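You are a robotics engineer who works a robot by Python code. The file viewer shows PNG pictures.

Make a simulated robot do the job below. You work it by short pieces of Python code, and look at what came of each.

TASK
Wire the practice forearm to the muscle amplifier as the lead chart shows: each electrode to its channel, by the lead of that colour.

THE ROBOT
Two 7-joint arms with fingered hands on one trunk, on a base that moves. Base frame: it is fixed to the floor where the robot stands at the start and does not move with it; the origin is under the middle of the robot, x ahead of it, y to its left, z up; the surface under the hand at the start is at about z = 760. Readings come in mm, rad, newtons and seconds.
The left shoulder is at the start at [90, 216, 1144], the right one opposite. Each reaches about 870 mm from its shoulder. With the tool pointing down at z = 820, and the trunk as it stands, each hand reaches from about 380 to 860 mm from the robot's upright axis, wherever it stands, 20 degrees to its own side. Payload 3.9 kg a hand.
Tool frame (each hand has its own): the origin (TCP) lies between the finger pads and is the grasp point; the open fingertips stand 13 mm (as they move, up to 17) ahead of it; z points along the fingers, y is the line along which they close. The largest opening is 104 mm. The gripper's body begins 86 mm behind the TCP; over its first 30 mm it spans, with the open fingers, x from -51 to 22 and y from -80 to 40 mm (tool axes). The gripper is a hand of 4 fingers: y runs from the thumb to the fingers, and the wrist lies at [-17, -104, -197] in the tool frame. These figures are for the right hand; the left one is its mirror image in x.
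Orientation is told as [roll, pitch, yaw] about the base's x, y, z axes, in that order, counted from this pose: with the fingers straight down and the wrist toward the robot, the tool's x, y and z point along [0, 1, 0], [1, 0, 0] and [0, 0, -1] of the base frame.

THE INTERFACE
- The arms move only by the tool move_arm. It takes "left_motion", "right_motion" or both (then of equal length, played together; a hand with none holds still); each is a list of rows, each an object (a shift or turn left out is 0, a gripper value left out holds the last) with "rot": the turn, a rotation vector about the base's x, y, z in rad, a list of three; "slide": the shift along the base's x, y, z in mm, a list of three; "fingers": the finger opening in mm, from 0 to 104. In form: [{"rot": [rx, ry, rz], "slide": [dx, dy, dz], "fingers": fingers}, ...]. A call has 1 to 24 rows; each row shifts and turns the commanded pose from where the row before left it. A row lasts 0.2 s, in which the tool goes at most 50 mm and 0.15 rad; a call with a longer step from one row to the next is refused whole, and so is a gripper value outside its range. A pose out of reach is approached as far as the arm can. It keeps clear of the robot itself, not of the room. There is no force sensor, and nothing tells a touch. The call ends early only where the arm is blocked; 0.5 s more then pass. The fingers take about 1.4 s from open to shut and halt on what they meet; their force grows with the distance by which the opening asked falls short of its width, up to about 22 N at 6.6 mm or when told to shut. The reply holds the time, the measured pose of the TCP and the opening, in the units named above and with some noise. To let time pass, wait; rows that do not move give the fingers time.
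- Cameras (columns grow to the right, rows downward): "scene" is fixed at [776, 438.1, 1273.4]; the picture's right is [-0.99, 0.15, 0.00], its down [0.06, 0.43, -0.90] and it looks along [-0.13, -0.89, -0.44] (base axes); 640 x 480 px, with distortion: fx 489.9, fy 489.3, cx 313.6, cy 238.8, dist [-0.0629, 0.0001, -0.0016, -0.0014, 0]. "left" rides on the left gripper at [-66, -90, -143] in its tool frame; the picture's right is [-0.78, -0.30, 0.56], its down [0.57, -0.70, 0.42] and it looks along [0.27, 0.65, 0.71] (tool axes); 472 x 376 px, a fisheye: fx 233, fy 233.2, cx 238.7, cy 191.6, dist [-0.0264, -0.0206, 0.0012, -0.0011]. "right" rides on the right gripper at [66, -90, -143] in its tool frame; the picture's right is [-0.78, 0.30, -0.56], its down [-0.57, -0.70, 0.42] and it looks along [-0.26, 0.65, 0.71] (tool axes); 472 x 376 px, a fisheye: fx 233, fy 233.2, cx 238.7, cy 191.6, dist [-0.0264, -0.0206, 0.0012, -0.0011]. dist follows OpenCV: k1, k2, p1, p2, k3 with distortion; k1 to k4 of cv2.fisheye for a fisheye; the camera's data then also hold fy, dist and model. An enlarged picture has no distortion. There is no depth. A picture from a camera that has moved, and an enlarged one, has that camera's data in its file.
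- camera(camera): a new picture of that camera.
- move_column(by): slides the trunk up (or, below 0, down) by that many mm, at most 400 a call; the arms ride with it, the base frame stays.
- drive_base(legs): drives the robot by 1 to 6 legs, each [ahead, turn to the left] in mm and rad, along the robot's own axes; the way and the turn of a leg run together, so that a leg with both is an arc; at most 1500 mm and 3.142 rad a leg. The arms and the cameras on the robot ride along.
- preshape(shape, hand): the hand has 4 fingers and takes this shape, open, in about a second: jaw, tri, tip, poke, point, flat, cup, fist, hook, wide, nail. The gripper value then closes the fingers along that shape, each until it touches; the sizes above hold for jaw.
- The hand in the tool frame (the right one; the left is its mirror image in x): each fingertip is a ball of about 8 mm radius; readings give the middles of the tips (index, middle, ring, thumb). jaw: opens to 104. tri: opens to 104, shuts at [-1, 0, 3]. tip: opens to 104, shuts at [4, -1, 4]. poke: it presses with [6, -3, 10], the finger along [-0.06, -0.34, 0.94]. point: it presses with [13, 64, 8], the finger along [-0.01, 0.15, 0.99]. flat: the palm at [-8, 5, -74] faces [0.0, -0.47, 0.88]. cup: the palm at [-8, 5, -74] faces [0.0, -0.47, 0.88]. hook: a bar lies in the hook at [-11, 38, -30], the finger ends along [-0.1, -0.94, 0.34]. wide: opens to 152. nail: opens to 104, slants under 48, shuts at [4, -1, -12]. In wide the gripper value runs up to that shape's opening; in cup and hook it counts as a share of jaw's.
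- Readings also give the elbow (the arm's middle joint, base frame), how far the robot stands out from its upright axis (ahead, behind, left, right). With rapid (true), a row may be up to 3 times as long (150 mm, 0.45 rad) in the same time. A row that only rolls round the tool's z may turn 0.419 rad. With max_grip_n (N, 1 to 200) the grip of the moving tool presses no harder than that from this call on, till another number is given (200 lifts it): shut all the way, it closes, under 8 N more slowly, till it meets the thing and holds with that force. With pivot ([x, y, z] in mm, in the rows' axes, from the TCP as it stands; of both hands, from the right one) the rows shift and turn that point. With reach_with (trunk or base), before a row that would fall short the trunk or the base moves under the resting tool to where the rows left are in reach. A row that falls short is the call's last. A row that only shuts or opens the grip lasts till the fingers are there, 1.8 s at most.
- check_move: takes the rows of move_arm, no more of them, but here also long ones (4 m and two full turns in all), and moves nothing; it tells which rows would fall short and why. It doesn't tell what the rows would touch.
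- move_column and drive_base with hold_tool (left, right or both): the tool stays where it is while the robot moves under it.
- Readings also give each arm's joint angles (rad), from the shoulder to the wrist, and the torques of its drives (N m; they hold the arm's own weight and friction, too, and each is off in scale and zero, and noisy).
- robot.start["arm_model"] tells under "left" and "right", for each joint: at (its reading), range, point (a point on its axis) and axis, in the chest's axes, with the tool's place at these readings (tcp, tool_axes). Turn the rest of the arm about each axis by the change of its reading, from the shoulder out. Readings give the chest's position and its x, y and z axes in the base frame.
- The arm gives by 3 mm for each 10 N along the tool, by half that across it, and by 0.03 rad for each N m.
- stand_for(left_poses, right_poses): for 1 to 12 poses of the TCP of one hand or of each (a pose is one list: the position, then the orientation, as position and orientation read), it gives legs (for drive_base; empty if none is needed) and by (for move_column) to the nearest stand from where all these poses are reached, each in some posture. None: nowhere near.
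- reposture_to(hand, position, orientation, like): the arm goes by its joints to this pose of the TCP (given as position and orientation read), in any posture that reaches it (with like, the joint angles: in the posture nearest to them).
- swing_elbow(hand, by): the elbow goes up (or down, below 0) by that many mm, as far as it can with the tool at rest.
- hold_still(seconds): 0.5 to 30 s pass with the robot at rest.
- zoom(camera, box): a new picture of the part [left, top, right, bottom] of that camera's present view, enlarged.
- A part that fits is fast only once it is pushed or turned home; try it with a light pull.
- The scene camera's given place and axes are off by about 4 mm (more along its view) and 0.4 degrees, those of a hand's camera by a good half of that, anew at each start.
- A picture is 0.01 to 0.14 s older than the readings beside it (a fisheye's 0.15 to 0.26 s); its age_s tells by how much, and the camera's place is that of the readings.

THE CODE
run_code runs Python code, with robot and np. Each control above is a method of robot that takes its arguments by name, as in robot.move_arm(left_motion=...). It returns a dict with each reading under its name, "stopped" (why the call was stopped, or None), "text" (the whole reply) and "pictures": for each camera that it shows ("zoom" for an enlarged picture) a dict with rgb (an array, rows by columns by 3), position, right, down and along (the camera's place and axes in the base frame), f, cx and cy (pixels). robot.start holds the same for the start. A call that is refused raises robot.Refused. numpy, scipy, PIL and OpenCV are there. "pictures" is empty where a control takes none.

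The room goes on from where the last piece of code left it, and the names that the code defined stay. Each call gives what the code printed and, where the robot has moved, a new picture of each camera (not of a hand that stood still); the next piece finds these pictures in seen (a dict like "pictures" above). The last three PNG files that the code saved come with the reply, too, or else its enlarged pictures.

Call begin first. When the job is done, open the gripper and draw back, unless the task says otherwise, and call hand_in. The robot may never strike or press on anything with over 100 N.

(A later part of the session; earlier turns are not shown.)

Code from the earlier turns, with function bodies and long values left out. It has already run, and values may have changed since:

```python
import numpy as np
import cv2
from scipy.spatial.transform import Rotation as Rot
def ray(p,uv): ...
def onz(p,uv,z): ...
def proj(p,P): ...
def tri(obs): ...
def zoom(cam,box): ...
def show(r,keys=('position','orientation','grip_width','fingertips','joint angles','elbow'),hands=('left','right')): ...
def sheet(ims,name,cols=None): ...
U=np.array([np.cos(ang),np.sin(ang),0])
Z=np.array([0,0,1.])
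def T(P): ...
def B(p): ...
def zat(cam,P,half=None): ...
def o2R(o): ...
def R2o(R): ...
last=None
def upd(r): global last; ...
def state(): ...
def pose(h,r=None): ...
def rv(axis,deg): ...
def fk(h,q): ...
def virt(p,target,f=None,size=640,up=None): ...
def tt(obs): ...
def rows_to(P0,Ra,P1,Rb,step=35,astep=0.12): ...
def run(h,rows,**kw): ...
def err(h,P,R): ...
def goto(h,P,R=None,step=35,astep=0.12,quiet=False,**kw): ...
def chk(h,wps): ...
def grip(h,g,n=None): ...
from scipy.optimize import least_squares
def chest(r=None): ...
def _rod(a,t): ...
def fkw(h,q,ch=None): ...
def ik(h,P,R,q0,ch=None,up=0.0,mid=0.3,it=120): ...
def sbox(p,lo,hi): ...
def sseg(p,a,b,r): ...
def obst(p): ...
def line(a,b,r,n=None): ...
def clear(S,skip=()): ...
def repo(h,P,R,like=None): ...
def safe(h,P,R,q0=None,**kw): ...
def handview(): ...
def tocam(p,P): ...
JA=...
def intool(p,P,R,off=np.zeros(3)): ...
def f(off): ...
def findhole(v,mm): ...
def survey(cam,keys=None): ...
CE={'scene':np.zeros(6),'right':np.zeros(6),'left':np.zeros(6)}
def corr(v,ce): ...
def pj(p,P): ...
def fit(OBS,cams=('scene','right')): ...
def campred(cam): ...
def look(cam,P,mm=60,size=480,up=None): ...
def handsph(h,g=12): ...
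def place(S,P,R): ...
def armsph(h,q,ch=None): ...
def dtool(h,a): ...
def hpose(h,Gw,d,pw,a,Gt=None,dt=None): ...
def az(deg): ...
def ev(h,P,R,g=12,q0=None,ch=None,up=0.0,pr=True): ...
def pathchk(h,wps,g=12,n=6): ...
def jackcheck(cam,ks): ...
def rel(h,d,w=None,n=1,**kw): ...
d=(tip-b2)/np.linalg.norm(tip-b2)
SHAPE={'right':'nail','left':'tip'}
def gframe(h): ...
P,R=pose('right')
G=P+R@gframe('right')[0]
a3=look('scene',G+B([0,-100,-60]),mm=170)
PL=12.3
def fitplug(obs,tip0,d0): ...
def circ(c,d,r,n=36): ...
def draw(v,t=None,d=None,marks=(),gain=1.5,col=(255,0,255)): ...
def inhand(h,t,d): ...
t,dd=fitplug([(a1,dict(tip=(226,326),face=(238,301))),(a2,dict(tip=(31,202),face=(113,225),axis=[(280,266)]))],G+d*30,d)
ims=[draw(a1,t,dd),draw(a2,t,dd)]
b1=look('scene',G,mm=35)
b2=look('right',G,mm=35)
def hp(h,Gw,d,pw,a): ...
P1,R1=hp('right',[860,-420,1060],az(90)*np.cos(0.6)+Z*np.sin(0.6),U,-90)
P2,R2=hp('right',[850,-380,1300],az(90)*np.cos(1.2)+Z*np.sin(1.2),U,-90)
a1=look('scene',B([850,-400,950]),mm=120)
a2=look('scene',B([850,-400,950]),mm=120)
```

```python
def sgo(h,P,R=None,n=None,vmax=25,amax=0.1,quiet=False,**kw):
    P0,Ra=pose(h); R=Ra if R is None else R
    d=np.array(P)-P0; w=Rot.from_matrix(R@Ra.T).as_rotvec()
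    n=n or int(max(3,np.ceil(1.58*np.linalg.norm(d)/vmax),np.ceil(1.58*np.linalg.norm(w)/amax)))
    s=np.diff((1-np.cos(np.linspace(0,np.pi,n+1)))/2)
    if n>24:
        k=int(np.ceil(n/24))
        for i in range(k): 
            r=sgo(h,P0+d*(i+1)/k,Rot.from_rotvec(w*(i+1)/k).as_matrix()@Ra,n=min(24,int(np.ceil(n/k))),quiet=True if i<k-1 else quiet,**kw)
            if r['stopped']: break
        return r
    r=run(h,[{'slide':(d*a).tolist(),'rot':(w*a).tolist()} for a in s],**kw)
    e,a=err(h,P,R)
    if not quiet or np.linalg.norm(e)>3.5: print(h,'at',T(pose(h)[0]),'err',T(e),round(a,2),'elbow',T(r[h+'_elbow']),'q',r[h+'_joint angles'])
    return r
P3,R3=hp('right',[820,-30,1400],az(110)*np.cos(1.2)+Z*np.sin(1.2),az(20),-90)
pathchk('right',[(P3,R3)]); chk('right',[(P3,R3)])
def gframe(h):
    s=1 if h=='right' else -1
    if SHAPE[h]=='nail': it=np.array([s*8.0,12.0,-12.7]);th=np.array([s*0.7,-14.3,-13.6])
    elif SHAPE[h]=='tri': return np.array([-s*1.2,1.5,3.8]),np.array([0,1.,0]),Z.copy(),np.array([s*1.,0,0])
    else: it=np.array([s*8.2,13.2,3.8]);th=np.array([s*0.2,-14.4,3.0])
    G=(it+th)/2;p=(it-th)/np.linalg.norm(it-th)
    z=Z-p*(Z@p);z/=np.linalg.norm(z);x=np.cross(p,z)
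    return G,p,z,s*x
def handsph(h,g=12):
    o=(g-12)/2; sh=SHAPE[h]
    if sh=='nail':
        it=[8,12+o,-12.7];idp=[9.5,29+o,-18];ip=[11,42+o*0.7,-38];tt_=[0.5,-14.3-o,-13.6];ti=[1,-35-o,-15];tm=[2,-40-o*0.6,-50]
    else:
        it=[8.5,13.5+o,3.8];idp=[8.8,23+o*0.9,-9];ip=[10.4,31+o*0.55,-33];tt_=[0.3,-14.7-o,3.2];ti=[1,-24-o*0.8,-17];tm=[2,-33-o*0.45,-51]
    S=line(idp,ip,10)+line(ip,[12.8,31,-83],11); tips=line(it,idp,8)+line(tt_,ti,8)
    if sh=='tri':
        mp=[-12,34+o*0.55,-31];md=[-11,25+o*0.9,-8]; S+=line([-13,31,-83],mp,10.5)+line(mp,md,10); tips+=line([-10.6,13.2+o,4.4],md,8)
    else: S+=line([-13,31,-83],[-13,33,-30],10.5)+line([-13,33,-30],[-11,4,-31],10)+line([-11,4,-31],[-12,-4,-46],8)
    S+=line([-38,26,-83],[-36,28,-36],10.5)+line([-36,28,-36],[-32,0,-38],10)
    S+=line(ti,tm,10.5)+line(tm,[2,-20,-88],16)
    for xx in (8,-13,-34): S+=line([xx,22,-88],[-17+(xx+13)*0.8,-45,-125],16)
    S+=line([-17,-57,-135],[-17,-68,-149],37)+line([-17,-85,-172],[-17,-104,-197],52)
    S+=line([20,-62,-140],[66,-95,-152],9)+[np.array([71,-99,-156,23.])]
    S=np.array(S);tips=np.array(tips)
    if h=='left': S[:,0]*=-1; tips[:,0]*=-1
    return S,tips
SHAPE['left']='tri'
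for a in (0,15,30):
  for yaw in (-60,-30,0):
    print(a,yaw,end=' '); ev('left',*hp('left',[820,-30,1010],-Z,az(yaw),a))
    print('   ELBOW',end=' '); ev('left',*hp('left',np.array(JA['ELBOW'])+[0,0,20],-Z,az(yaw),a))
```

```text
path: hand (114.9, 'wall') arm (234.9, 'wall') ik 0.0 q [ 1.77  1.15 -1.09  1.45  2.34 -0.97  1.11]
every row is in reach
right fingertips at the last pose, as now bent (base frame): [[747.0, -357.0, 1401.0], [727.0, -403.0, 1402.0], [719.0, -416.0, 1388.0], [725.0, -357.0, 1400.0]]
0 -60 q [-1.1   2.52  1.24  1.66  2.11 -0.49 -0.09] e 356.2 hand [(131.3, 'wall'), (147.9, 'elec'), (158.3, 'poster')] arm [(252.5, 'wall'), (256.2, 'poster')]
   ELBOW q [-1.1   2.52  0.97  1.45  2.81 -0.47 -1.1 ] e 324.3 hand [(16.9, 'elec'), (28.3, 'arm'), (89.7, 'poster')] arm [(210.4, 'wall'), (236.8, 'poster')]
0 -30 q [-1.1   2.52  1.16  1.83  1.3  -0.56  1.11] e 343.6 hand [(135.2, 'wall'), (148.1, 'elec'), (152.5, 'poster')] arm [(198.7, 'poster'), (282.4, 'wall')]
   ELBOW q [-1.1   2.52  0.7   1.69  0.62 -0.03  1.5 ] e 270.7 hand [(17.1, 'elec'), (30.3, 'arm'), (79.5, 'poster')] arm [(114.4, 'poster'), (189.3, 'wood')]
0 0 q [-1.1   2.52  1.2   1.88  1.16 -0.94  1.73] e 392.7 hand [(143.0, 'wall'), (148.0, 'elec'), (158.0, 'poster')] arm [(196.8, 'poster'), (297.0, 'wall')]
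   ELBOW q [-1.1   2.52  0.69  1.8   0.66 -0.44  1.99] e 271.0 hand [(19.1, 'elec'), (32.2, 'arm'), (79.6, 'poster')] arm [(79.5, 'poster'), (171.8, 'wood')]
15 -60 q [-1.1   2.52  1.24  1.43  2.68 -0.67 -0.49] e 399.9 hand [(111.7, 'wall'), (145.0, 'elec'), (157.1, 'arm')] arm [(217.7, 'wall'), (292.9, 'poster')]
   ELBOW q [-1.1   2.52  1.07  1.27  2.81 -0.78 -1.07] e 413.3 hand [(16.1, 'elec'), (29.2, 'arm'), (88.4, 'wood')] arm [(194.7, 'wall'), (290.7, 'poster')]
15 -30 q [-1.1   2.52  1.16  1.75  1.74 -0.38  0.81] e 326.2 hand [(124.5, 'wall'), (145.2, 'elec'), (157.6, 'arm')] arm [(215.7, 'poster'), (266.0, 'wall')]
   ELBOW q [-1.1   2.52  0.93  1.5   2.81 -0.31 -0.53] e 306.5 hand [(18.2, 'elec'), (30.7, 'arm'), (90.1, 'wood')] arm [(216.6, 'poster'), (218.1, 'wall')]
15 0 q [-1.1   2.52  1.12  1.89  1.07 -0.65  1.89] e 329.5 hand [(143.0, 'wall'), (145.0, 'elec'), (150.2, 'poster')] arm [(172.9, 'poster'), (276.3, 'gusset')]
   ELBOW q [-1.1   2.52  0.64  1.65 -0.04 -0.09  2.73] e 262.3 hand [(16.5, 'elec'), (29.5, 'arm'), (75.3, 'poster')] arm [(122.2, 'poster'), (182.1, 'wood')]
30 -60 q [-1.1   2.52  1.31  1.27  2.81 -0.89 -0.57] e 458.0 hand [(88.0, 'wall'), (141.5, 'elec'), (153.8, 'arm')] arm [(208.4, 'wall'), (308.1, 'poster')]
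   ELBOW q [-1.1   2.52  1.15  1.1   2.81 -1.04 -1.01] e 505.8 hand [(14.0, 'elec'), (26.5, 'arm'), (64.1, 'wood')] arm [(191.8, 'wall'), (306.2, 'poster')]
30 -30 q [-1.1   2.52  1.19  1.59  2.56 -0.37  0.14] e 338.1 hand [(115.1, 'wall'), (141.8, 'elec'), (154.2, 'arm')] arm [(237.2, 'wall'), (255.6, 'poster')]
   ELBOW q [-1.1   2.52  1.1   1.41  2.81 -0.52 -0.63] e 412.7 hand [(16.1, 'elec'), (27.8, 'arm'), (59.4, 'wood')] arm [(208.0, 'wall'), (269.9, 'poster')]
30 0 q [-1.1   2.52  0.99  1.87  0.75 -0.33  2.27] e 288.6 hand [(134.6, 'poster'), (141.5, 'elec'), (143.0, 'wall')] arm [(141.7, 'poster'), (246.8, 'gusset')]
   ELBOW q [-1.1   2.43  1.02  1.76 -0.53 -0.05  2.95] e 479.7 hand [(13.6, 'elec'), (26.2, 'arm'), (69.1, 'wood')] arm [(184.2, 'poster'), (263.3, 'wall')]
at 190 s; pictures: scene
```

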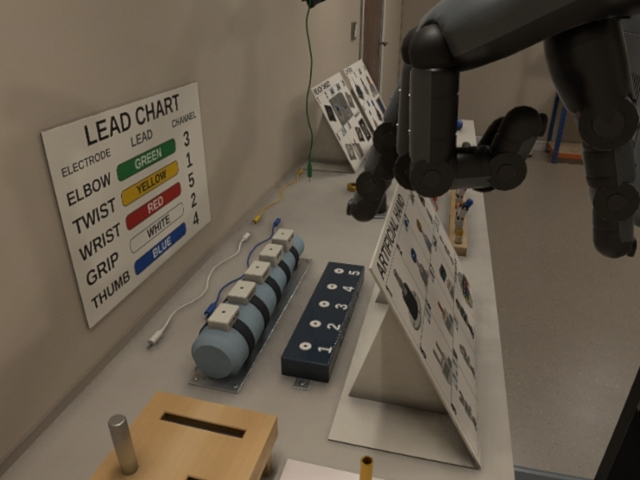

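```python
QF=[1.4,0.8,-1.4,1.6,1.0,-1.0,1.0]
for a in (0,25):
  for yaw in (-60,-30,0):
    print(a,yaw,end=' '); ev('left',*hp('left',[820,-30,1010],-Z,az(yaw),a),q0=QF)
    for k in ('ELBOW','THUMB'):
        print('   ',k,end=' '); ev('left',*hp('left',np.array(JA[k])+[0,0,20],-Z,az(yaw),a),q0=QF)
SHAPE['right']='tri'
for a in (0,25):
  for yaw in (45,70,90):
    for k in (1,3,5):
        print(a,yaw,k,end=' '); ev('right',*hp('right',np.array(JA[k])+[0,0,20],-Z,az(yaw),a),q0=[1.4,0.8,-1.4,1.6,1.8,-1.0,0],up=0.1)
SHAPE['right']='nail'
```

```text
0 -60 q [ 1.42  0.8  -1.28  1.65  1.52 -0.88  0.1 ] e 0.0 hand [(131.3, 'wall'), (147.9, 'elec'), (158.3, 'poster')] arm [(141.5, 'poster'), (236.6, 'wall')]
    ELBOW q [ 1.12  1.1  -1.3   1.61  1.76 -0.71 -0.47] e 0.0 hand [(16.9, 'elec'), (28.3, 'arm'), (89.7, 'poster')] arm [(77.0, 'poster'), (163.9, 'wood')]
    THUMB q [ 1.32  0.46 -1.43  1.34  1.34 -0.69  0.14] e 0.0 hand [(17.4, 'elec'), (30.0, 'arm'), (91.9, 'poster')] arm [(59.5, 'poster'), (163.8, 'gusset')]
0 -30 q [ 1.42  0.79 -1.35  1.78  1.06 -1.01  0.91] e 0.0 hand [(135.2, 'wall'), (148.1, 'elec'), (152.5, 'poster')] arm [(126.4, 'poster'), (231.7, 'gusset')]
    ELBOW q [ 1.09  1.16 -1.41  1.81  1.02 -0.63  0.62] e 0.0 hand [(17.1, 'elec'), (30.3, 'arm'), (79.5, 'poster')] arm [(28.1, 'poster'), (137.3, 'wood')]
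    THUMB q [ 1.28  0.45 -1.47  1.44  0.81 -0.87  1.01] e 0.0 hand [(18.0, 'elec'), (31.7, 'arm'), (81.6, 'poster')] arm [(30.0, 'poster'), (133.2, 'gusset')]
0 0 q [ 1.49  0.69 -1.42  1.76  0.93 -1.31  1.5 ] e 0.0 hand [(143.0, 'wall'), (148.0, 'elec'), (158.0, 'poster')] arm [(111.8, 'poster'), (220.0, 'gusset')]
    ELBOW q [ 1.07  1.1  -1.42  1.86  0.65 -0.95  1.35] e 0.0 hand [(19.1, 'elec'), (32.2, 'arm'), (79.6, 'poster')] arm [(6.9, 'poster'), (111.3, 'gusset')]
    THUMB q [ 1.31  0.32 -1.5   1.37  0.7  -1.2   1.55] e 0.0 hand [(20.5, 'elec'), (33.5, 'arm'), (81.7, 'poster')] arm [(17.0, 'poster'), (115.6, 'gusset')]
25 -60 q [ 1.3   0.64 -1.02  1.26  1.91 -1.13 -0.16] e 0.0 hand [(100.4, 'wall'), (142.8, 'elec'), (154.9, 'arm')] arm [(102.9, 'poster'), (149.4, 'wall')]
    ELBOW q [ 1.04  0.8  -0.97  1.04  2.03 -1.24 -0.69] e 0.0 hand [(14.7, 'elec'), (27.4, 'arm'), (73.2, 'wood')] arm [(75.0, 'poster'), (113.2, 'wall')]
    THUMB q [ 1.24  0.26 -1.07  0.83  1.82 -1.01 -0.36] e 0.0 hand [(16.3, 'elec'), (28.8, 'arm'), (92.5, 'wall')] arm [(41.5, 'poster'), (130.9, 'wall')]
25 -30 q [ 1.27  0.86 -1.19  1.7   1.44 -0.79  0.72] e 0.0 hand [(118.0, 'wall'), (143.0, 'elec'), (155.4, 'arm')] arm [(110.9, 'poster'), (224.3, 'gusset')]
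    ELBOW q [ 0.98  1.11 -1.15  1.55  1.86 -0.68  0.  ] e 0.0 hand [(16.8, 'elec'), (28.8, 'arm'), (70.0, 'wood')] arm [(71.1, 'poster'), (136.1, 'wood')]
    THUMB q [ 1.17  0.53 -1.33  1.4   1.23 -0.61  0.76] e 0.0 hand [(18.6, 'elec'), (30.2, 'arm'), (110.0, 'wall')] arm [(25.1, 'poster'), (129.8, 'gusset')]
25 0 q [ 1.22  0.86 -1.24  1.89  0.82 -0.99  1.61] e 0.0 hand [(140.5, 'poster'), (142.7, 'elec'), (143.0, 'wall')] arm [(87.0, 'poster'), (189.1, 'gusset')]
    ELBOW q [ 0.89  1.21 -1.28  1.83  0.84 -0.51  1.32] e 0.0 hand [(14.6, 'elec'), (27.3, 'arm'), (70.9, 'poster')] arm [(-6.1, 'poster'), (97.4, 'wood')]
    THUMB q [ 1.06  0.5  -1.33  1.54  0.52 -0.87  1.68] e 0.0 hand [(16.2, 'elec'), (28.6, 'arm'), (73.0, 'poster')] arm [(-16.5, 'poster'), (86.6, 'gusset')]
0 45 1 q [ 1.77  0.32 -2.24  1.63  0.42 -0.38  1.95] e 0.0 hand [(-13.7, 'poster'), (16.8, 'amp'), (29.6, 'arm')] arm [(-23.1, 'poster'), (68.2, 'gusset')]
0 45 3 q [ 1.62  0.72 -2.21  1.86  0.22 -0.39  1.78] e 0.0 hand [(-12.6, 'poster'), (16.7, 'amp'), (28.4, 'arm')] arm [(-33.1, 'poster'), (46.3, 'gusset')]
0 45 5 q [ 1.41  1.12 -2.09  1.98  0.28 -0.31  1.35] e 0.0 hand [(-11.4, 'poster'), (16.5, 'amp'), (27.3, 'arm')] arm [(17.1, 'poster'), (109.2, 'gusset')]
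0 70 1 q [ 1.66  0.4  -2.12  1.59  0.82 -0.15  1.05] e 0.0 hand [(3.7, 'poster'), (16.8, 'amp'), (30.9, 'arm')] arm [(-13.5, 'poster'), (79.3, 'gusset')]
0 70 3 q [ 1.57  0.76 -2.11  1.83  0.83 -0.14  0.77] e 0.0 hand [(4.9, 'poster'), (16.6, 'amp'), (29.8, 'arm')] arm [(-21.4, 'poster'), (58.0, 'gusset')]
0 70 5 q [ 1.69  0.98 -2.23  1.95  1.75 -0.06 -0.21] e 0.0 hand [(11.9, 'poster'), (16.4, 'amp'), (28.6, 'arm')] arm [(-9.8, 'poster'), (113.6, 'gusset')]
0 90 1 q [ 1.66  0.35 -1.93  1.44  2.25 -0.34 -0.64] e 0.0 hand [(16.8, 'amp'), (30.0, 'poster'), (36.9, 'arm')] arm [(24.0, 'poster'), (152.9, 'gusset')]
0 90 3 q [ 1.61  0.68 -1.95  1.67  2.29 -0.36 -0.85] e 0.0 hand [(16.6, 'amp'), (31.2, 'poster'), (35.7, 'arm')] arm [(35.9, 'poster'), (129.1, 'gusset')]
0 90 5 q [ 1.52  0.99 -1.92  1.75  2.37 -0.49 -1.15] e 0.0 hand [(16.4, 'amp'), (34.6, 'arm'), (46.5, 'elec')] arm [(53.8, 'poster'), (164.3, 'gusset')]
25 45 1 q [ 1.47  0.51 -1.99  1.57  0.88 -0.1   1.37] e 0.0 hand [(11.8, 'amp'), (12.4, 'arm'), (20.6, 'elec')] arm [(-13.9, 'poster'), (62.7, 'gusset')]
25 45 3 q [ 1.5   0.8  -2.06  1.79  1.28 -0.03  0.85] e 0.0 hand [(11.2, 'arm'), (11.8, 'amp'), (19.4, 'elec')] arm [(-17.7, 'poster'), (66.6, 'gusset')]
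25 45 5 q [ 1.36  1.1  -1.83  1.79  2.29 -0.31 -0.34] e 0.0 hand [(10.0, 'arm'), (11.8, 'amp'), (18.1, 'elec')] arm [(45.7, 'poster'), (160.6, 'gusset')]
25 70 1 q [ 1.46  0.36 -1.74  1.21  2.45 -0.59 -0.51] e 0.0 hand [(10.9, 'arm'), (11.6, 'amp'), (14.4, 'elec')] arm [(58.9, 'poster'), (135.1, 'elec')]
25 70 3 q [ 1.42  0.68 -1.76  1.42  2.52 -0.63 -0.69] e 0.0 hand [(9.7, 'arm'), (11.4, 'amp'), (13.2, 'elec')] arm [(66.7, 'poster'), (133.1, 'elec')]
25 70 5 q [ 1.35  0.93 -1.74  1.47  2.57 -0.77 -0.89] e 0.0 hand [(8.6, 'arm'), (11.1, 'amp'), (12.0, 'elec')] arm [(100.2, 'poster'), (138.5, 'elec')]
25 90 1 q [ 1.38  0.14 -1.56  0.79  2.41 -1.05 -0.87] e 0.0 hand [(11.6, 'amp'), (16.3, 'arm'), (17.7, 'elec')] arm [(48.2, 'poster'), (126.1, 'elec')]
25 90 3 q [ 1.41  0.5  -1.7   1.13  2.56 -1.   -0.99] e 0.0 hand [(11.4, 'amp'), (15.1, 'arm'), (16.6, 'elec')] arm [(79.2, 'poster'), (125.0, 'elec')]
25 90 5 q [ 1.37  0.76 -1.73  1.23  2.59 -1.09 -1.15] e 0.0 hand [(11.1, 'amp'), (13.9, 'arm'), (15.5, 'elec')] arm [(110.5, 'poster'), (125.3, 'elec')]
at 190 s; pictures: none, as the robot has not moved
```

```python
r=upd(robot.move_column(by=60)); print(T(r['chest position']))
upd(robot.preshape(shape='tri',hand='left')); grip('left',40,200)
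PLw,RLw=hp('left',[800,200,1160],-Z,az(-50),20)
q,e,_,_=ev('left',PLw,RLw,q0=QF)
repo('left',PLw,RLw,q)
sgo('right',P3,R3,n=23)
def track(cam,P,mm,n,dt=0.3):
    out=[]
    for i in range(n):
        r=robot.camera(camera=cam); out.append((r['clock'] if 'clock' in r else None,r['pictures'][cam]))
        upd(robot.hold_still(seconds=max(0.5,dt)))
    return out
ims=[]
for i in range(6):
    ims.append(look('scene',B([820,-40,1020]),mm=60,size=320)); upd(robot.hold_still(seconds=0.5)); print(last['clock'])
sheet(ims,'a.png',6)
```

```text
[ 197.16    0.41 1265.2 ]
left grip 39.3 [[-9.2, 27.9, 4.4], [11.3, 27.2, 3.5], [29.7, -6.9, -53.1], [0.1, -27.8, 3.5]]
q [ 1.24  1.27 -0.94  1.57  2.12 -1.22 -0.22] e 0.0 hand [(129.2, 'wall'), (233.4, 'poster'), (280.3, 'wood')] arm [(198.4, 'wall'), (280.5, 'poster')]
left repo None [ 798.75  201.23 1163.2 ] err [0.42 0.03 0.78] 0.21 elbow [ 466.76  447.39 1294.7 ] q [1.189, 1.244, -0.866, 1.566, 2.082, -1.251, -0.204]
right at [ 816.63  -19.49 1390.  ] err [ 0.09 -0.4   1.04] 0.36 elbow [ 471.84 -401.69 1411.5 ] q [1.85, 1.23, -1.353, 1.567, 2.506, -0.792, 0.976]
206.2
207.1
208.1
208.7
209.7
210.2
at 210 s; pictures: scene, right, left, a.png
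```

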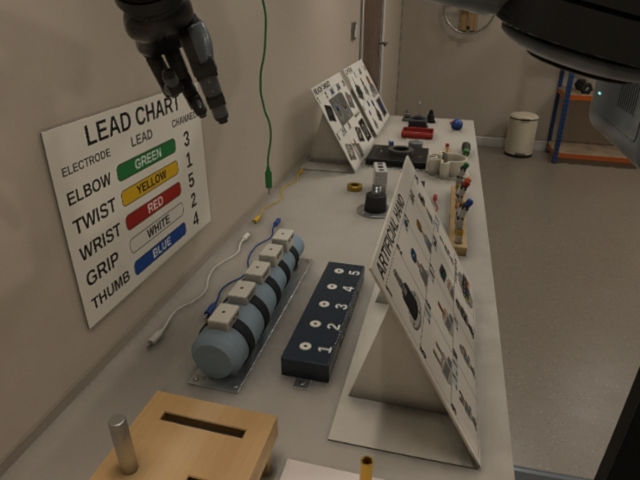

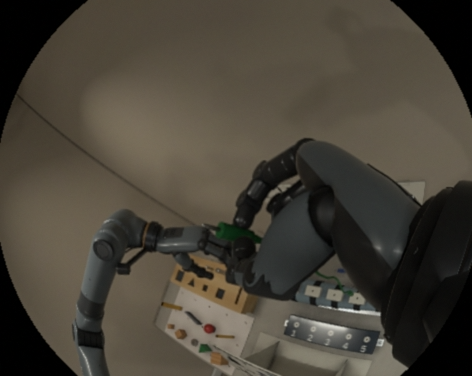

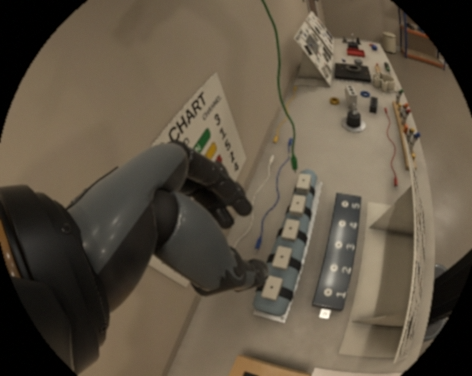

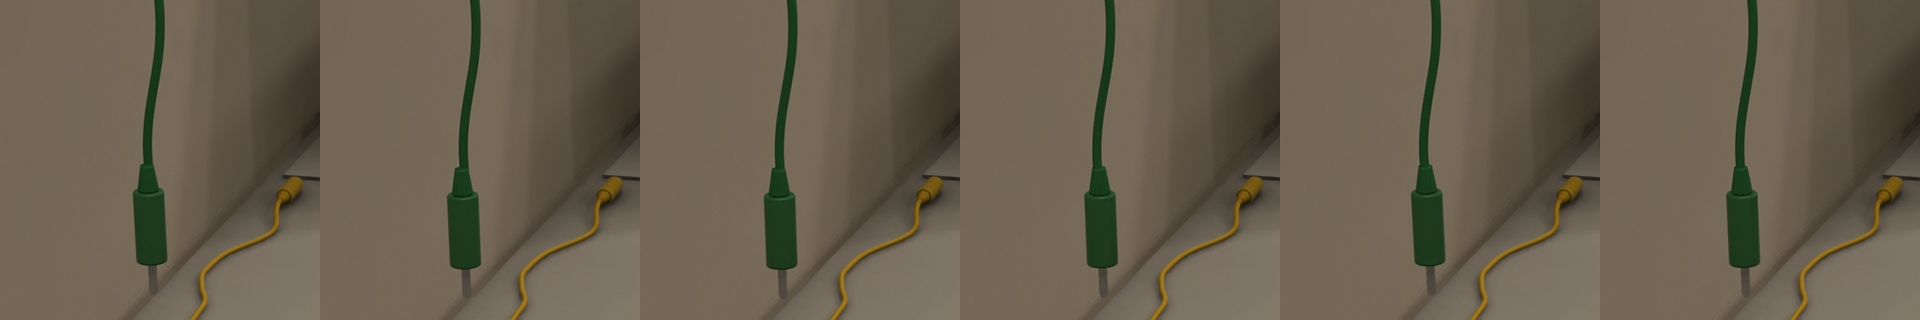

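```python
OBSL=[]
def survey2(cam,ks):
    ims=[]
    for k in ks:
        v=look(cam,B(JA[k]),mm=18,size=180); res=findhole(v,18); im=v['rgb'].copy()
        if res is not None and res[1]>35 and 3<res[2]<22 and np.linalg.norm(res[0]-90)<60:
            OBSL.append((cam,k,v,res[0])); cv2.circle(im,tuple(int(round(a)) for a in res[0]),16,(255,0,0),1)
        ims.append(im)
    return ims
ks=['ELBOW','WRIST','THUMB',1,5]
ims=survey2('left',ks)
for Gt,yaw,a in (([860,170,1000],-20,0),([800,230,960],-70,10),([840,70,1010],-50,25)):
    Pq,Rq=hp('left',Gt,-Z,az(yaw),a); w,e=pathchk('left',[(Pq,Rq)],40)
    if min(w)[0]<25 or e>2: print('skip'); continue
    sgo('left',Pq,Rq); state(); ims+=survey2('left',ks)
def f(x):
    res=[]
    for cam,k,v,uv in OBSL:
        p=corr(v,x); P=B(JA[k]); res.append((pj(p,P)-uv)*np.linalg.norm(P-p['position'])/p['f']/0.5)
    return np.concatenate(res+[x/np.array([2.5,2.5,4,6,6,6])])
s=least_squares(f,np.zeros(6),loss='soft_l1'); print(s.x,(s.fun[:-6].reshape(-1,2)*0.5).round(1).T); CE['left']=s.x.copy()
sheet(ims,'b.png',10)
Gd=B([822,-35,1005])
a1=look('scene',Gd,mm=40); a2=look('left',Gd,mm=40,up=Z); sheet([a1,a2],'a.png')
```

```text
path: hand (94.0, 'wall') arm (130.5, 'poster') ik 0.0 q [ 1.11  1.11 -1.24  1.77  1.02 -0.85  0.73]
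left at [ 858.1   170.43 1003.4 ] err [ 0.08 -1.05  0.4 ] 0.17 elbow [ 483.63  427.94 1242.9 ] q [1.101, 1.105, -1.236, 1.768, 1.023, -0.853, 0.726]
path: hand (85.7, 'wood') arm (134.7, 'poster') ik 0.0 q [ 1.    1.09 -1.03  1.41  2.03 -1.13 -0.84]
left at [798.21 230.49 965.1 ] err [ 0.79  0.74 -1.15] 0.17 elbow [ 474.5   432.55 1230.2 ] q [1.009, 1.098, -1.04, 1.415, 2.037, -1.115, -0.843]
path: hand (84.3, 'wall') arm (145.1, 'wall') ik 0.0 q [ 1.15  0.82 -1.05  1.32  1.93 -1.02 -0.21]
left at [ 840.19   70.43 1014.2 ] err [-0.75  1.05 -0.25] 0.38 elbow [ 532.1  363.3 1229.8] q [1.178, 0.829, -1.091, 1.314, 1.962, -0.991, -0.213]
[-2.77 -3.39 -2.57 -4.28  2.89  3.44] [[ 0.1  0.   0.2  0.2  0.2 -1.3 -1.2 -0.8 -1.2 -0.9  0.4  0.1 -0.   0.8  0.4  0.2 -0.1  0.1  0.1 -0.1]
 [ 0.4  0.1  0.6  0.1 -0.2 -0.1 -0.1  0.4  0.1 -0.3 -0.4 -1.1 -1.9 -1.  -2.4  0.6  0.8  1.3  0.3  0.2]]
at 220 s; pictures: scene, left, b.png, a.png
```

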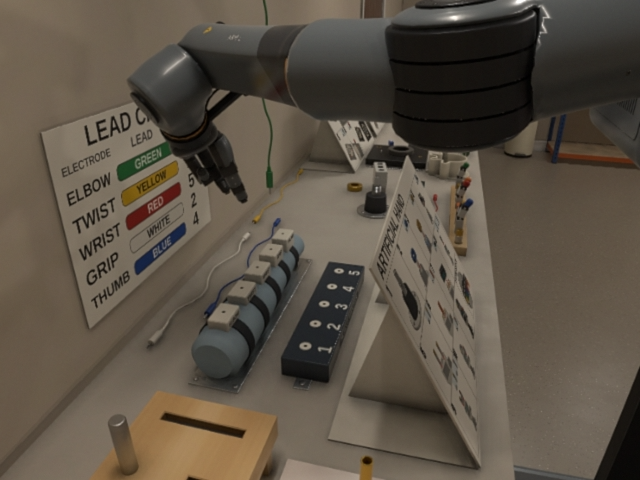

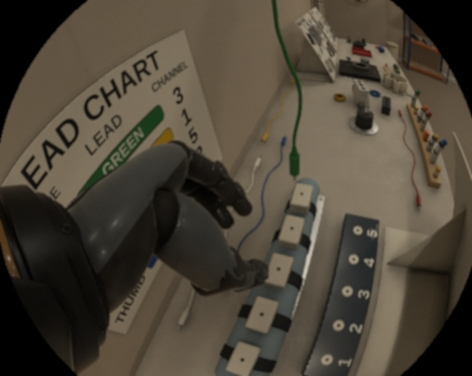

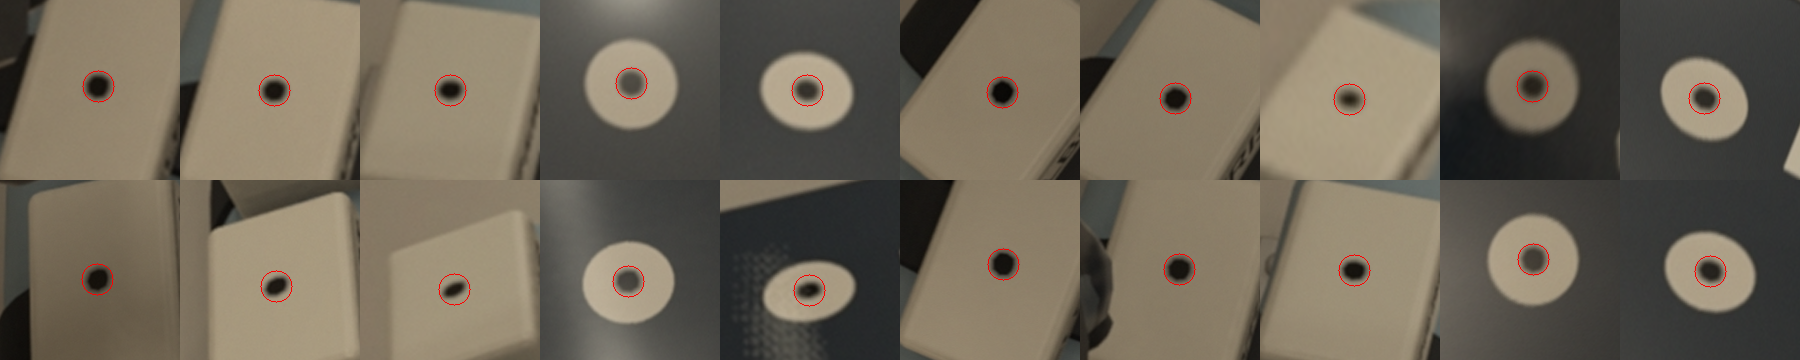

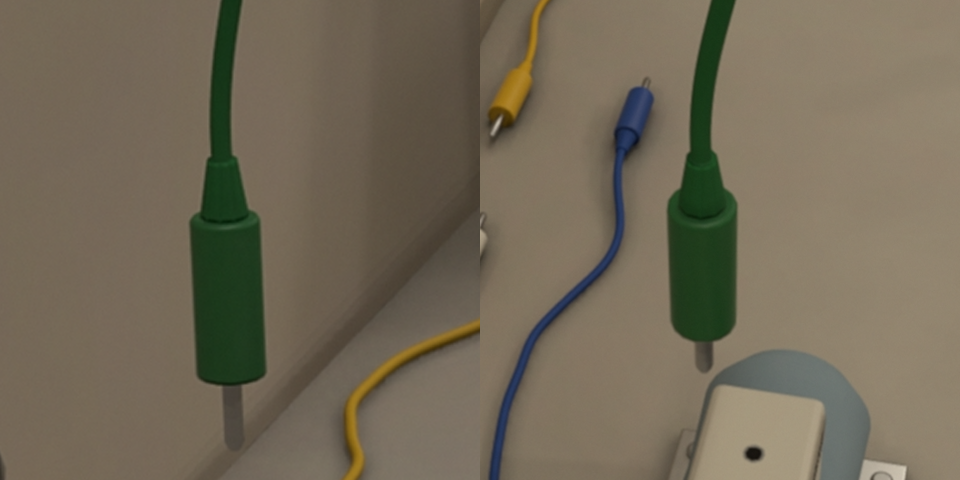

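```python
BL=27.0;PR=5.75
def fitplug(obs,tip0,d0,pr=True):
    d0=np.array(d0,float)/np.linalg.norm(d0); e1=np.cross(d0,[0.3,0.5,0.81]); e1/=np.linalg.norm(e1); e2=np.cross(d0,e1)
    def un(x):
        d=d0+x[3]*e1+x[4]*e2; return x[:3],d/np.linalg.norm(d)
    def f(x):
        t,d=un(x); res=[]
        for v,lab in obs:
            s=np.linalg.norm(t-v['position'])/v['f']
            for n,L,w in (('tip',0,1),('face',PL,0.7),('rear',PL+BL,0.6),('relief',PL+BL+10,0.6)):
                if n in lab: res+=list((pj(v,t-d*L)-lab[n])*s*w)
            for uv in lab.get('axis',[]):
                a=pj(v,t);b=pj(v,t-d*30);n=np.array([a[1]-b[1],b[0]-a[0]]);n/=np.linalg.norm(n); res.append((np.array(uv)-a)@n*s)
        return np.array(res+[x[3]*0.3,x[4]*0.3])
    s=least_squares(f,np.r_[tip0,0,0]); t,d=un(s.x)
    if pr: print('fit res',np.round(s.fun[:-2],1),'tip',T(t),'dir',T(d))
    return t,d
def draw(v,t=None,d=None,marks=(),gain=1.4,col=(255,0,255)):
    im=np.clip(v['rgb']*float(gain),0,255).astype(np.uint8)
    def dot(P,c):
        u=pj(v,P); cv2.circle(im,(int(round(u[0]*8)),int(round(u[1]*8))),7,c,-1,cv2.LINE_AA,3)
    if t is not None:
        n=np.cross(d,t-v['position']); n/=np.linalg.norm(n)
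        for P in circ(t-d*PL,d,PR,20)+circ(t-d*(PL+BL),d,PR,20)+circ(t,(t-v['position'])/np.linalg.norm(t-v['position']),1.7,8): dot(P,col)
        for s_ in (-1,1):
            for L in np.arange(PL,PL+BL,4): dot(t-d*L+s_*PR*n,col)
    for P in marks: dot(P,(0,255,255))
    return im
t,dd=fitplug([(a1,dict(tip=(234,441),face=(231,372),rear=(225,220),relief=(222,160))),(a2,dict(tip=(224,364),face=(223,319),rear=(222,209),relief=(223,159)))],Gd-Z*20,-Z)
Gw=t-dd*(PL+19)
Pg,Rg=hpose('left',Gw,dd,az(-55),20); ev('left',Pg,Rg,30)
grip('left',30,200)
xi=Rg@np.array([-1.,0,0]); xi[2]=0; xi/=np.linalg.norm(xi)
sgo('left',Pg-xi*45,Rg); sgo('left',Pg,Rg,vmax=8); upd(robot.hold_still(seconds=2))
a1=look('scene',Gw,mm=40); a2=look('left',Gw,mm=40,up=Z); 
def tipsw(h):
    P,R=pose(h); return [P+R@np.array(f) for f in last[h+'_fingertips']]
sheet([draw(a1,t,dd,tipsw('left')),draw(a2,t,dd,tipsw('left'))],'a.png')
```

```text
fit res [ 0.2 -0.2  0.2 -0.1  0.1 -0.1  0.2  0.2 -0.2  0.2 -0.1 -0.  -0.1 -0.3 -0.3  0.2] tip [826.37 -40.08 967.07] dir [-0.    0.02 -1.  ]
q [ 1.24  0.61 -1.15  1.31  1.74 -0.94 -0.06] e 0.0 hand [(100.5, 'wall'), (133.0, 'elec'), (145.9, 'arm')] arm [(138.6, 'poster'), (170.9, 'wall')]
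left grip 27.8 [[-9.4, 20.5, 3.9], [11.4, 22.1, 3.4], [29.5, -7.3, -54.0], [0.1, -19.7, 1.7]]
left at [ 863.41  -13.31 1001.5 ] err [-0.94 -0.07  0.88] 0.21 elbow [ 565.82  284.5  1228.1 ] q [1.295, 0.553, -1.154, 1.079, 1.866, -0.993, -0.248]
left at [ 824.77  -38.96 1002.6 ] err [ 1.   -0.46 -0.22] 0.21 elbow [ 559.74  307.5  1233.7 ] q [1.295, 0.637, -1.227, 1.323, 1.815, -0.892, -0.068]
at 227 s; pictures: scene, left, a.png
```

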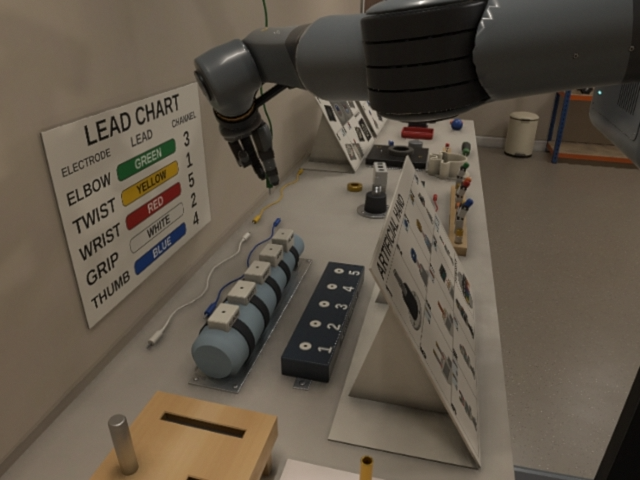

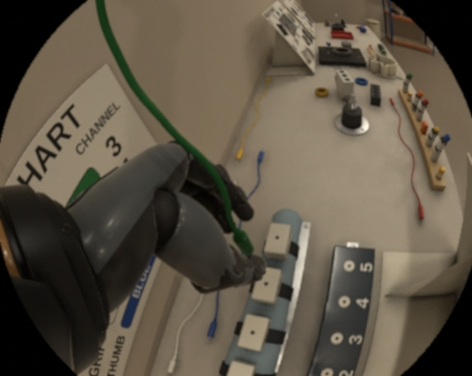

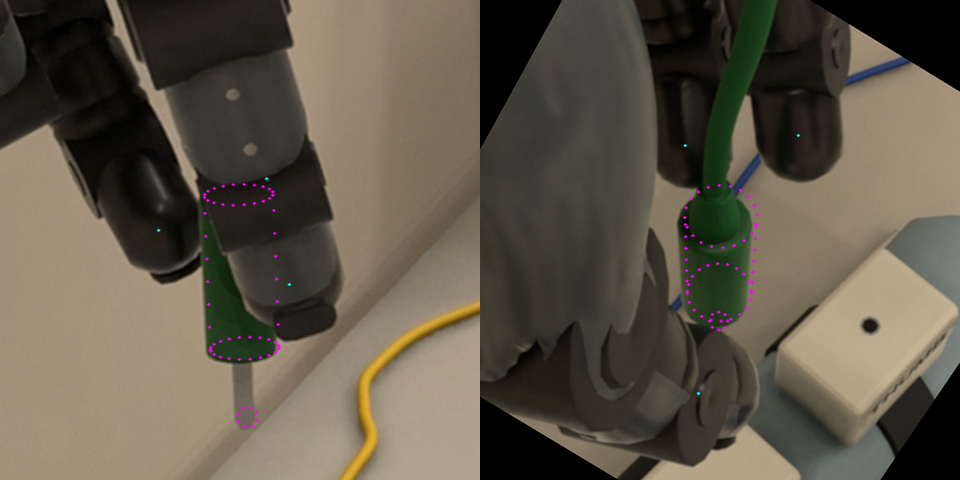

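```python
grip('left',0,6); upd(robot.hold_still(seconds=1)); print(last['left_grip_width'],last['left_fingertips'])
b1=look('scene',Gw,mm=35); b2=look('left',Gw,mm=35,up=Z)
grip('left',0,15); upd(robot.hold_still(seconds=2)); print(last['left_grip_width'],last['left_fingertips'])
b3=look('scene',Gw,mm=35); b4=look('left',Gw,mm=35,up=Z)
sheet([draw(v,t,dd) for v in (b1,b2,b3,b4)],'a.png',2)
```

```text
left grip 5.6 [[-7.2, 4.9, 4.4], [11.1, 8.4, 3.6], [29.8, -7.6, -56.3], [-0.5, -13.3, 2.4]]
4.3 [[-7.2, 4.9, 4.4], [11.1, 8.4, 3.6], [29.5, -6.4, -62.3], [-0.3, -12.7, 3.2]]
left grip 3.1 [[-7.3, 4.4, 4.1], [11.1, 8.4, 3.6], [30.1, -5.4, -63.1], [0.5, -11.7, 3.2]]
0.0 [[-6.2, -0.1, 3.3], [10.8, 9.0, 5.4], [30.2, -4.2, -65.4], [-1.0, -9.8, 1.3]]
at 232 s; pictures: scene, left, a.png
```

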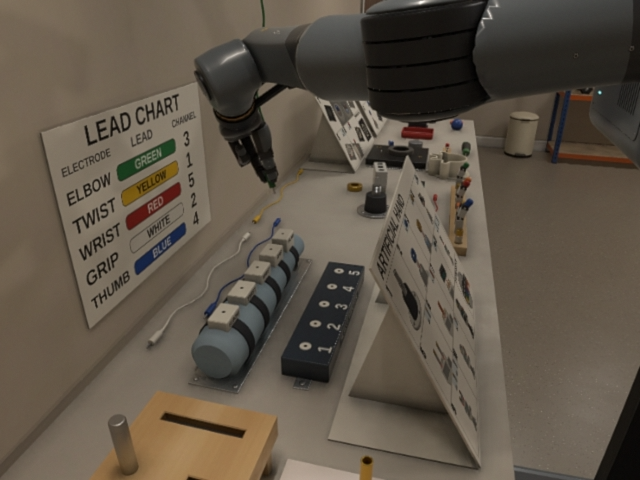

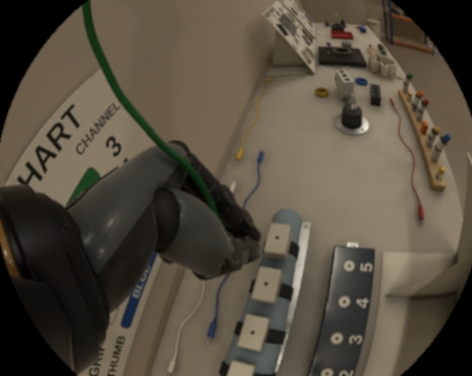

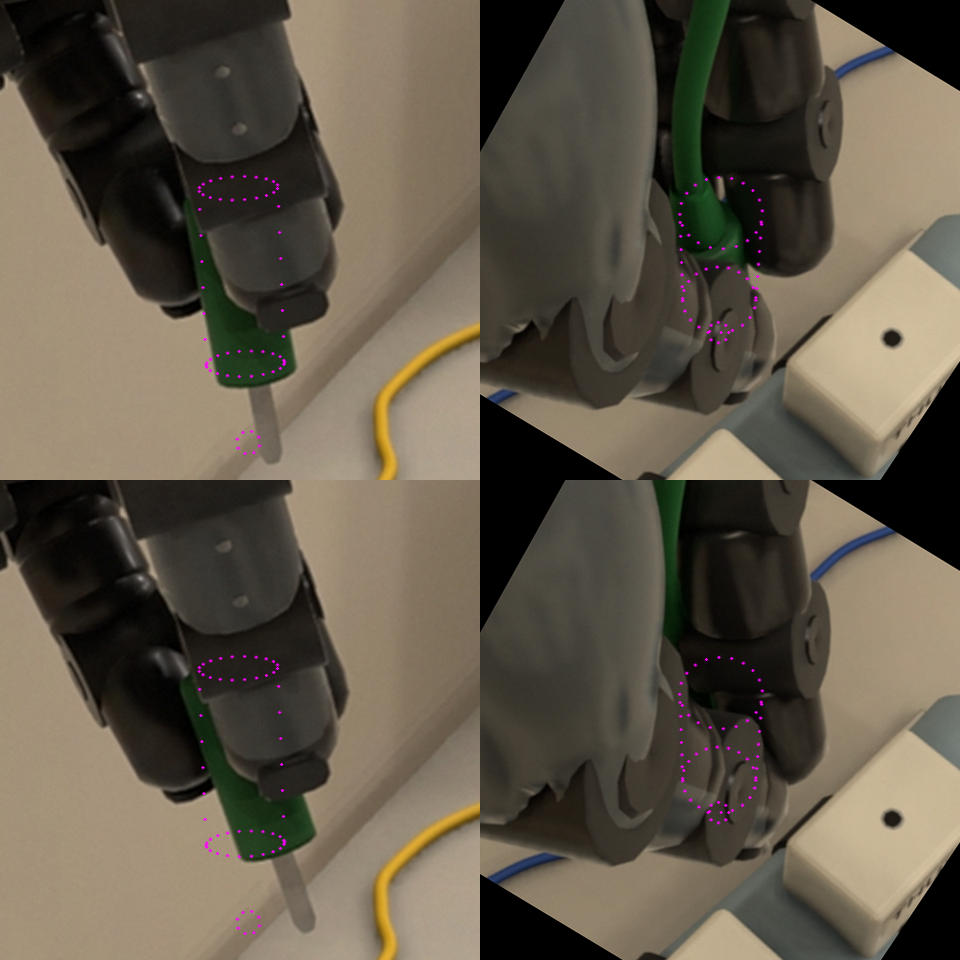

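```python
def circum(h):
    f=np.array(last[h+'_fingertips'])[[0,1,3],:2]; A=2*(f[1:]-f[0]); b=(f[1:]**2).sum(1)-(f[0]**2).sum(); c=np.linalg.solve(A,b)
    return c,np.linalg.norm(f[0]-c),np.degrees(np.arctan2(*(f-c).T[::-1])).round(0)
for i in range(3):
    upd(robot.hold_still(seconds=2)); print(last['left_grip_width'],last['left_fingertips'],circum('left'))
b5=look('scene',Gw,mm=35)
sheet([draw(b3,t,dd),draw(b5,t,dd)],'a.png',2)
```

```text
0.0 [[-6.7, -1.0, 3.2], [10.8, 9.0, 5.4], [30.2, -4.2, -65.4], [-1.0, -9.8, 1.3]] (array([ 4.38, -0.07]), np.float64(11.115392846630527), array([-175.,   55., -119.]))
0.0 [[-6.7, -1.0, 3.2], [10.8, 9.0, 5.4], [30.2, -4.2, -65.4], [-1.0, -9.8, 1.3]] (array([ 4.38, -0.07]), np.float64(11.115392846630527), array([-175.,   55., -119.]))
0.0 [[-6.7, -1.0, 3.2], [10.8, 9.0, 5.4], [30.2, -4.2, -65.4], [-1.0, -9.8, 1.3]] (array([ 4.38, -0.07]), np.float64(11.115392846630527), array([-175.,   55., -119.]))
at 238 s; pictures: scene, a.png
```

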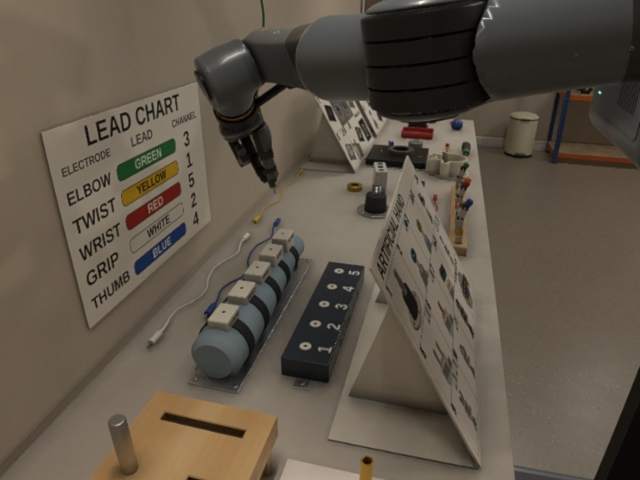

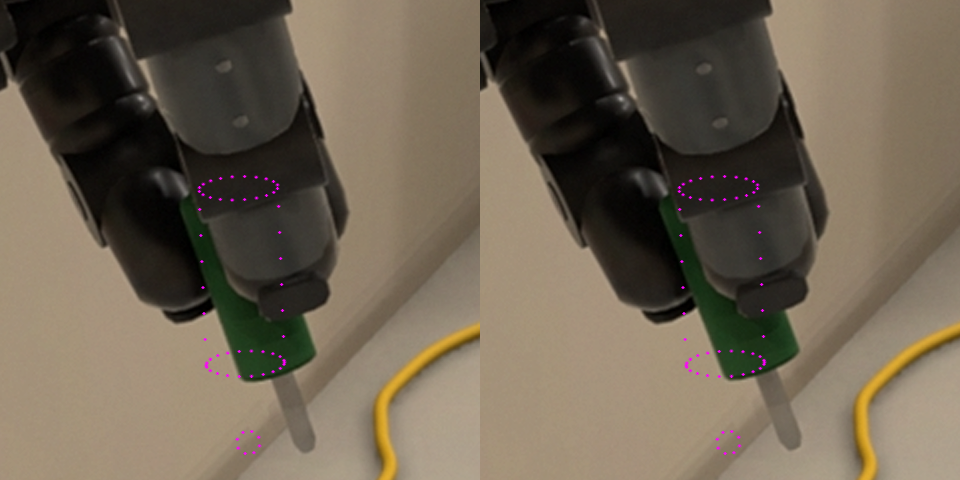

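```python
def both(PL_,RL_,PR_,RR_,vmax=25,amax=0.1,quiet=False):
    D={}
    for h,P,R in (('left',PL_,RL_),('right',PR_,RR_)):
        P0,Ra=pose(h); R=Ra if R is None else R; P=P0 if P is None else P
        D[h]=(np.array(P)-P0,Rot.from_matrix(R@Ra.T).as_rotvec(),P,R)
    n=int(max(3,max(np.ceil(1.58*np.linalg.norm(v[0])/vmax) for v in D.values()),max(np.ceil(1.58*np.linalg.norm(v[1])/amax) for v in D.values())))
    n=min(n,24); s=np.diff((1-np.cos(np.linspace(0,np.pi,n+1)))/2)
    r=upd(robot.move_arm(**{h+'_motion':[{'slide':(v[0]*a).tolist(),'rot':(v[1]*a).tolist()} for a in s] for h,v in D.items()}))
    if r['stopped']: print('STOPPED',r['stopped'])
    for h,v in D.items():
        e,a=err(h,v[2],v[3]); print(h,'at',T(pose(h)[0]),'err',T(e),round(a,2),'elbow',T(r[h+'_elbow']),'q',r[h+'_joint angles'])
    return r
def body(h,P=None,R=None,g=12,q=None):
    if P is None: P,R=pose(h); q=last[h+'_joint angles']
    elif q is None: q=ik(h,P,R,last[h+'_joint angles'],mid=0.05)[0]
    return np.vstack([place(np.vstack(handsph(h,g)),P,R),armsph(h,q)])
def gap(A,Bb): return float((np.linalg.norm(A[:,None,:3]-Bb[None,:,:3],axis=2)-A[:,None,3]-Bb[None,:,3]).min())
def now():
    for h in ('left','right'):
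        print(h,'hand',clear(place(handsph(h)[0],*pose(h)))[:2],'arm',clear(armsph(h,last[h+'_joint angles']))[:2])
    print('between',round(gap(body('left'),body('right'))))
TT={'left':(np.array([4.4,0,3.3+31]),np.array([0,0,1.]))}
def tippose(h,tipw,pw,d=-Z): return hpose(h,tipw,d,pw,0,Gt=TT[h][0],dt=TT[h][1])
Pl,Rl=tippose('left',B(JA['ELBOW'])+Z*50,az(-60))
Pr,Rr=hp('right',[800,-20,1130],az(100)*np.cos(1.1)+Z*np.sin(1.1),az(10),-90)
pathchk('left',[(Pl,Rl)]); pathchk('right',[(Pr,Rr)]); print(gap(body('left',Pl,Rl),body('right',Pr,Rr)))
Pm,Rm=hp('right',[810,-30,1330],az(100)*np.cos(1.1)+Z*np.sin(1.1),az(10),-90)
sgo('right',Pm,Rm)
both(Pl,Rl,Pr,Rr); state(); now()
def tipw(h):
    P,R=pose(h); return P+R@TT[h][0],R@TT[h][1]
t,dd=tipw('left')
a1=look('scene',t-dd*12,mm=30,up=Z); a2=look('right',t-dd*12,mm=30,up=Z); a3=look('left',t-dd*12,mm=30,up=Z)
sheet([draw(v,t,dd) for v in (a1,a2,a3)],'a.png',3)
```

```text
path: hand (76.8, 'elec') arm (122.1, 'poster') ik 0.0 q [ 1.04  1.08 -1.19  1.62  1.68 -0.76 -0.44]
path: hand (128.1, 'wall') arm (160.0, 'poster') ik 0.0 q [ 2.01  1.09 -2.21  2.    1.98  0.15  1.4 ]
170.7150352643069
right at [ 806.79  -21.2  1320.4 ] err [ 1.9   0.8  -0.37] 0.47 elbow [ 444.26 -415.48 1424.7 ] q [1.983, 1.337, -1.644, 1.888, 2.213, -0.494, 1.281]
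left at [821.72 172.88 942.5 ] err [ 0.3   0.47 -0.1 ] 0.21 elbow [ 484.73  428.43 1238.  ] q [1.093, 1.1, -1.264, 1.625, 1.735, -0.728, -0.452]
right at [ 799.57   -9.52 1119.4 ] err [-0.88 -0.88  0.63] 0.09 elbow [ 492.97 -372.28 1422.6 ] q [2.009, 1.1, -2.197, 1.998, 1.997, 0.127, 1.386]
left hand [(77.1, 'elec'), (88.9, 'arm')] arm [(125.9, 'poster'), (212.6, 'wall')]
right hand [(147.9, 'wall'), (173.1, 'poster')] arm [(161.7, 'poster'), (277.5, 'gusset')]
between 169
at 243 s; pictures: scene, right, left, a.png
```

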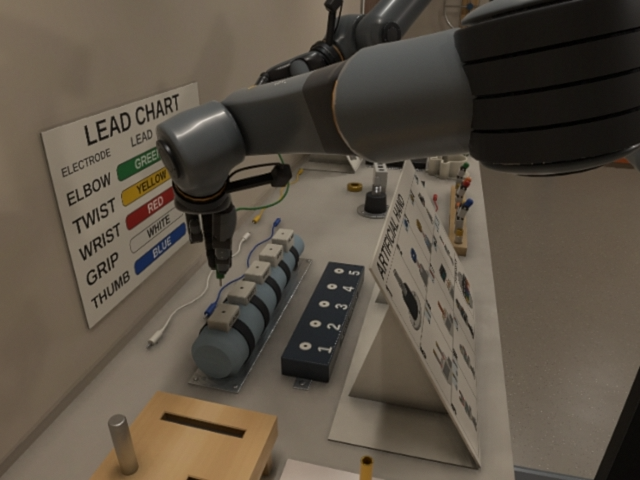

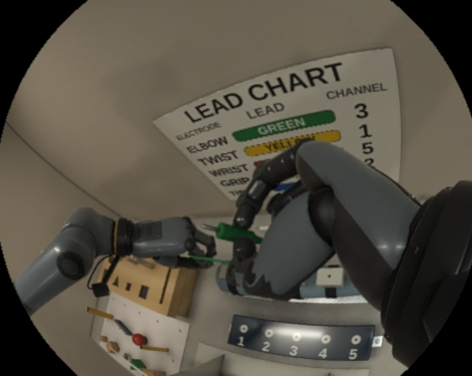

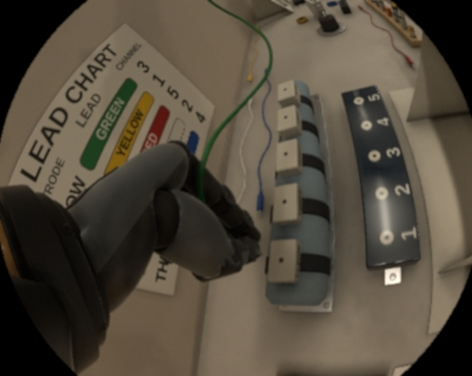

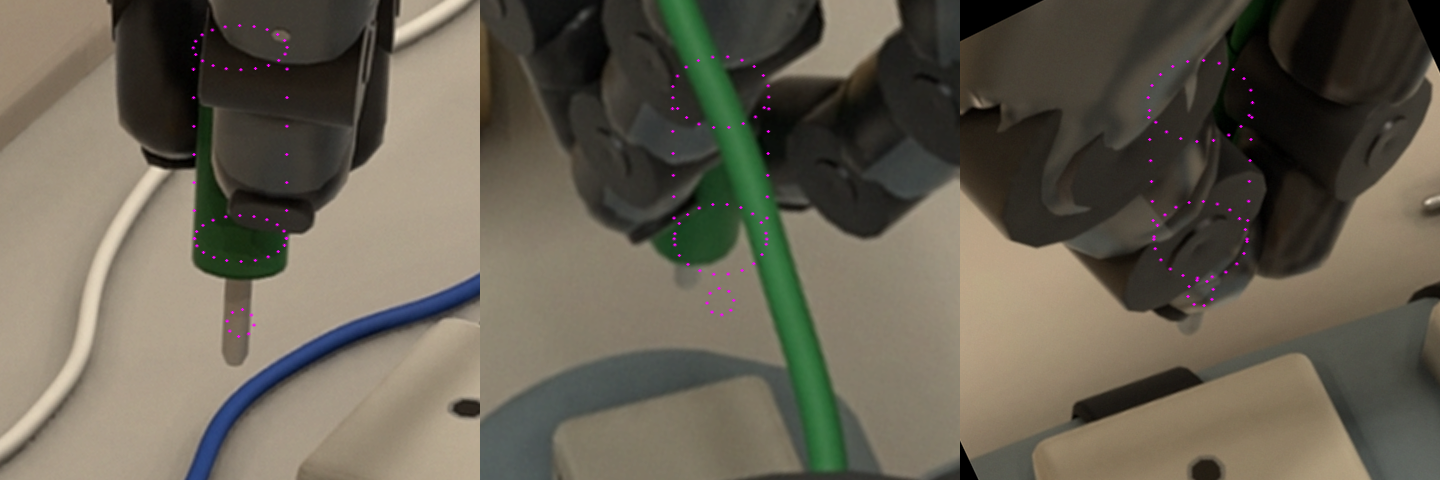

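```python
def settool(h,t,d):
    P,R=pose(h); TT[h]=(R.T@(t-P),R.T@d); print('in hand: tip',TT[h][0],'dir',TT[h][1])
t,dd=fitplug([(a1,dict(tip=(235,353),face=(239,255),axis=[(243,105)])),(a2,dict(tip=(207,276),face=(215,230))),(a3,dict(tip=(230,322)))],t,dd)
settool('left',t,dd)
ims=[draw(v,t,dd) for v in (a1,a2,a3)]
H=B(JA['ELBOW'])
Pl,Rl=tippose('left',H+Z*10,az(-60)); ev('left',Pl,Rl)
Pr,Rr=hp('right',[850,-10,1060],az(100)*np.cos(1.0)+Z*np.sin(1.0),az(10),-90)
pathchk('right',[(Pr,Rr)]); print(gap(body('left',Pl,Rl),body('right',Pr,Rr)))
both(Pl,Rl,Pr,Rr,vmax=12); state()
t,dd=tipw('left')
a1=look('scene',H+Z*15,mm=25,up=Z); a2=look('right',H+Z*15,mm=25,up=Z); a3=look('left',H+Z*15,mm=25,up=Z)
sheet(ims+[draw(v,t,dd,[H]) for v in (a1,a2,a3)],'a.png',3)
```

```text
fit res [ 1.  -0.7  0.4  0.2  0.   0.3  1.   0.2 -0.2 -1.7 -0. ] tip [822.84 178.99 907.93] dir [-0.06  0.11 -0.99]
in hand: tip [ 4.18 -5.13 34.86] dir [ 0.   -0.13  0.99]
q [ 0.91  1.06 -1.13  1.58  1.77 -0.64 -0.62] e 0.0 hand [(41.0, 'elec'), (52.4, 'arm'), (81.0, 'poster')] arm [(85.9, 'poster'), (172.5, 'wood')]
path: hand (98.8, 'wall') arm (137.8, 'poster') ik 0.0 q [ 1.82  0.91 -2.12  1.74  2.02  0.09  1.28]
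157.7036109810522
left at [822.52 173.56 903.7 ] err [ 0.16 -0.64 -0.36] 0.11 elbow [ 473.62  431.84 1206.8 ] q [0.958, 1.072, -1.197, 1.574, 1.815, -0.606, -0.632]
right at [ 849.45   -2.2  1049.3 ] err [-0.57  0.76 -0.19] 0.41 elbow [ 535.37 -332.08 1378.5 ] q [1.841, 0.894, -2.166, 1.738, 1.955, 0.129, 1.367]
at 247 s; pictures: scene, right, left, a.png
```

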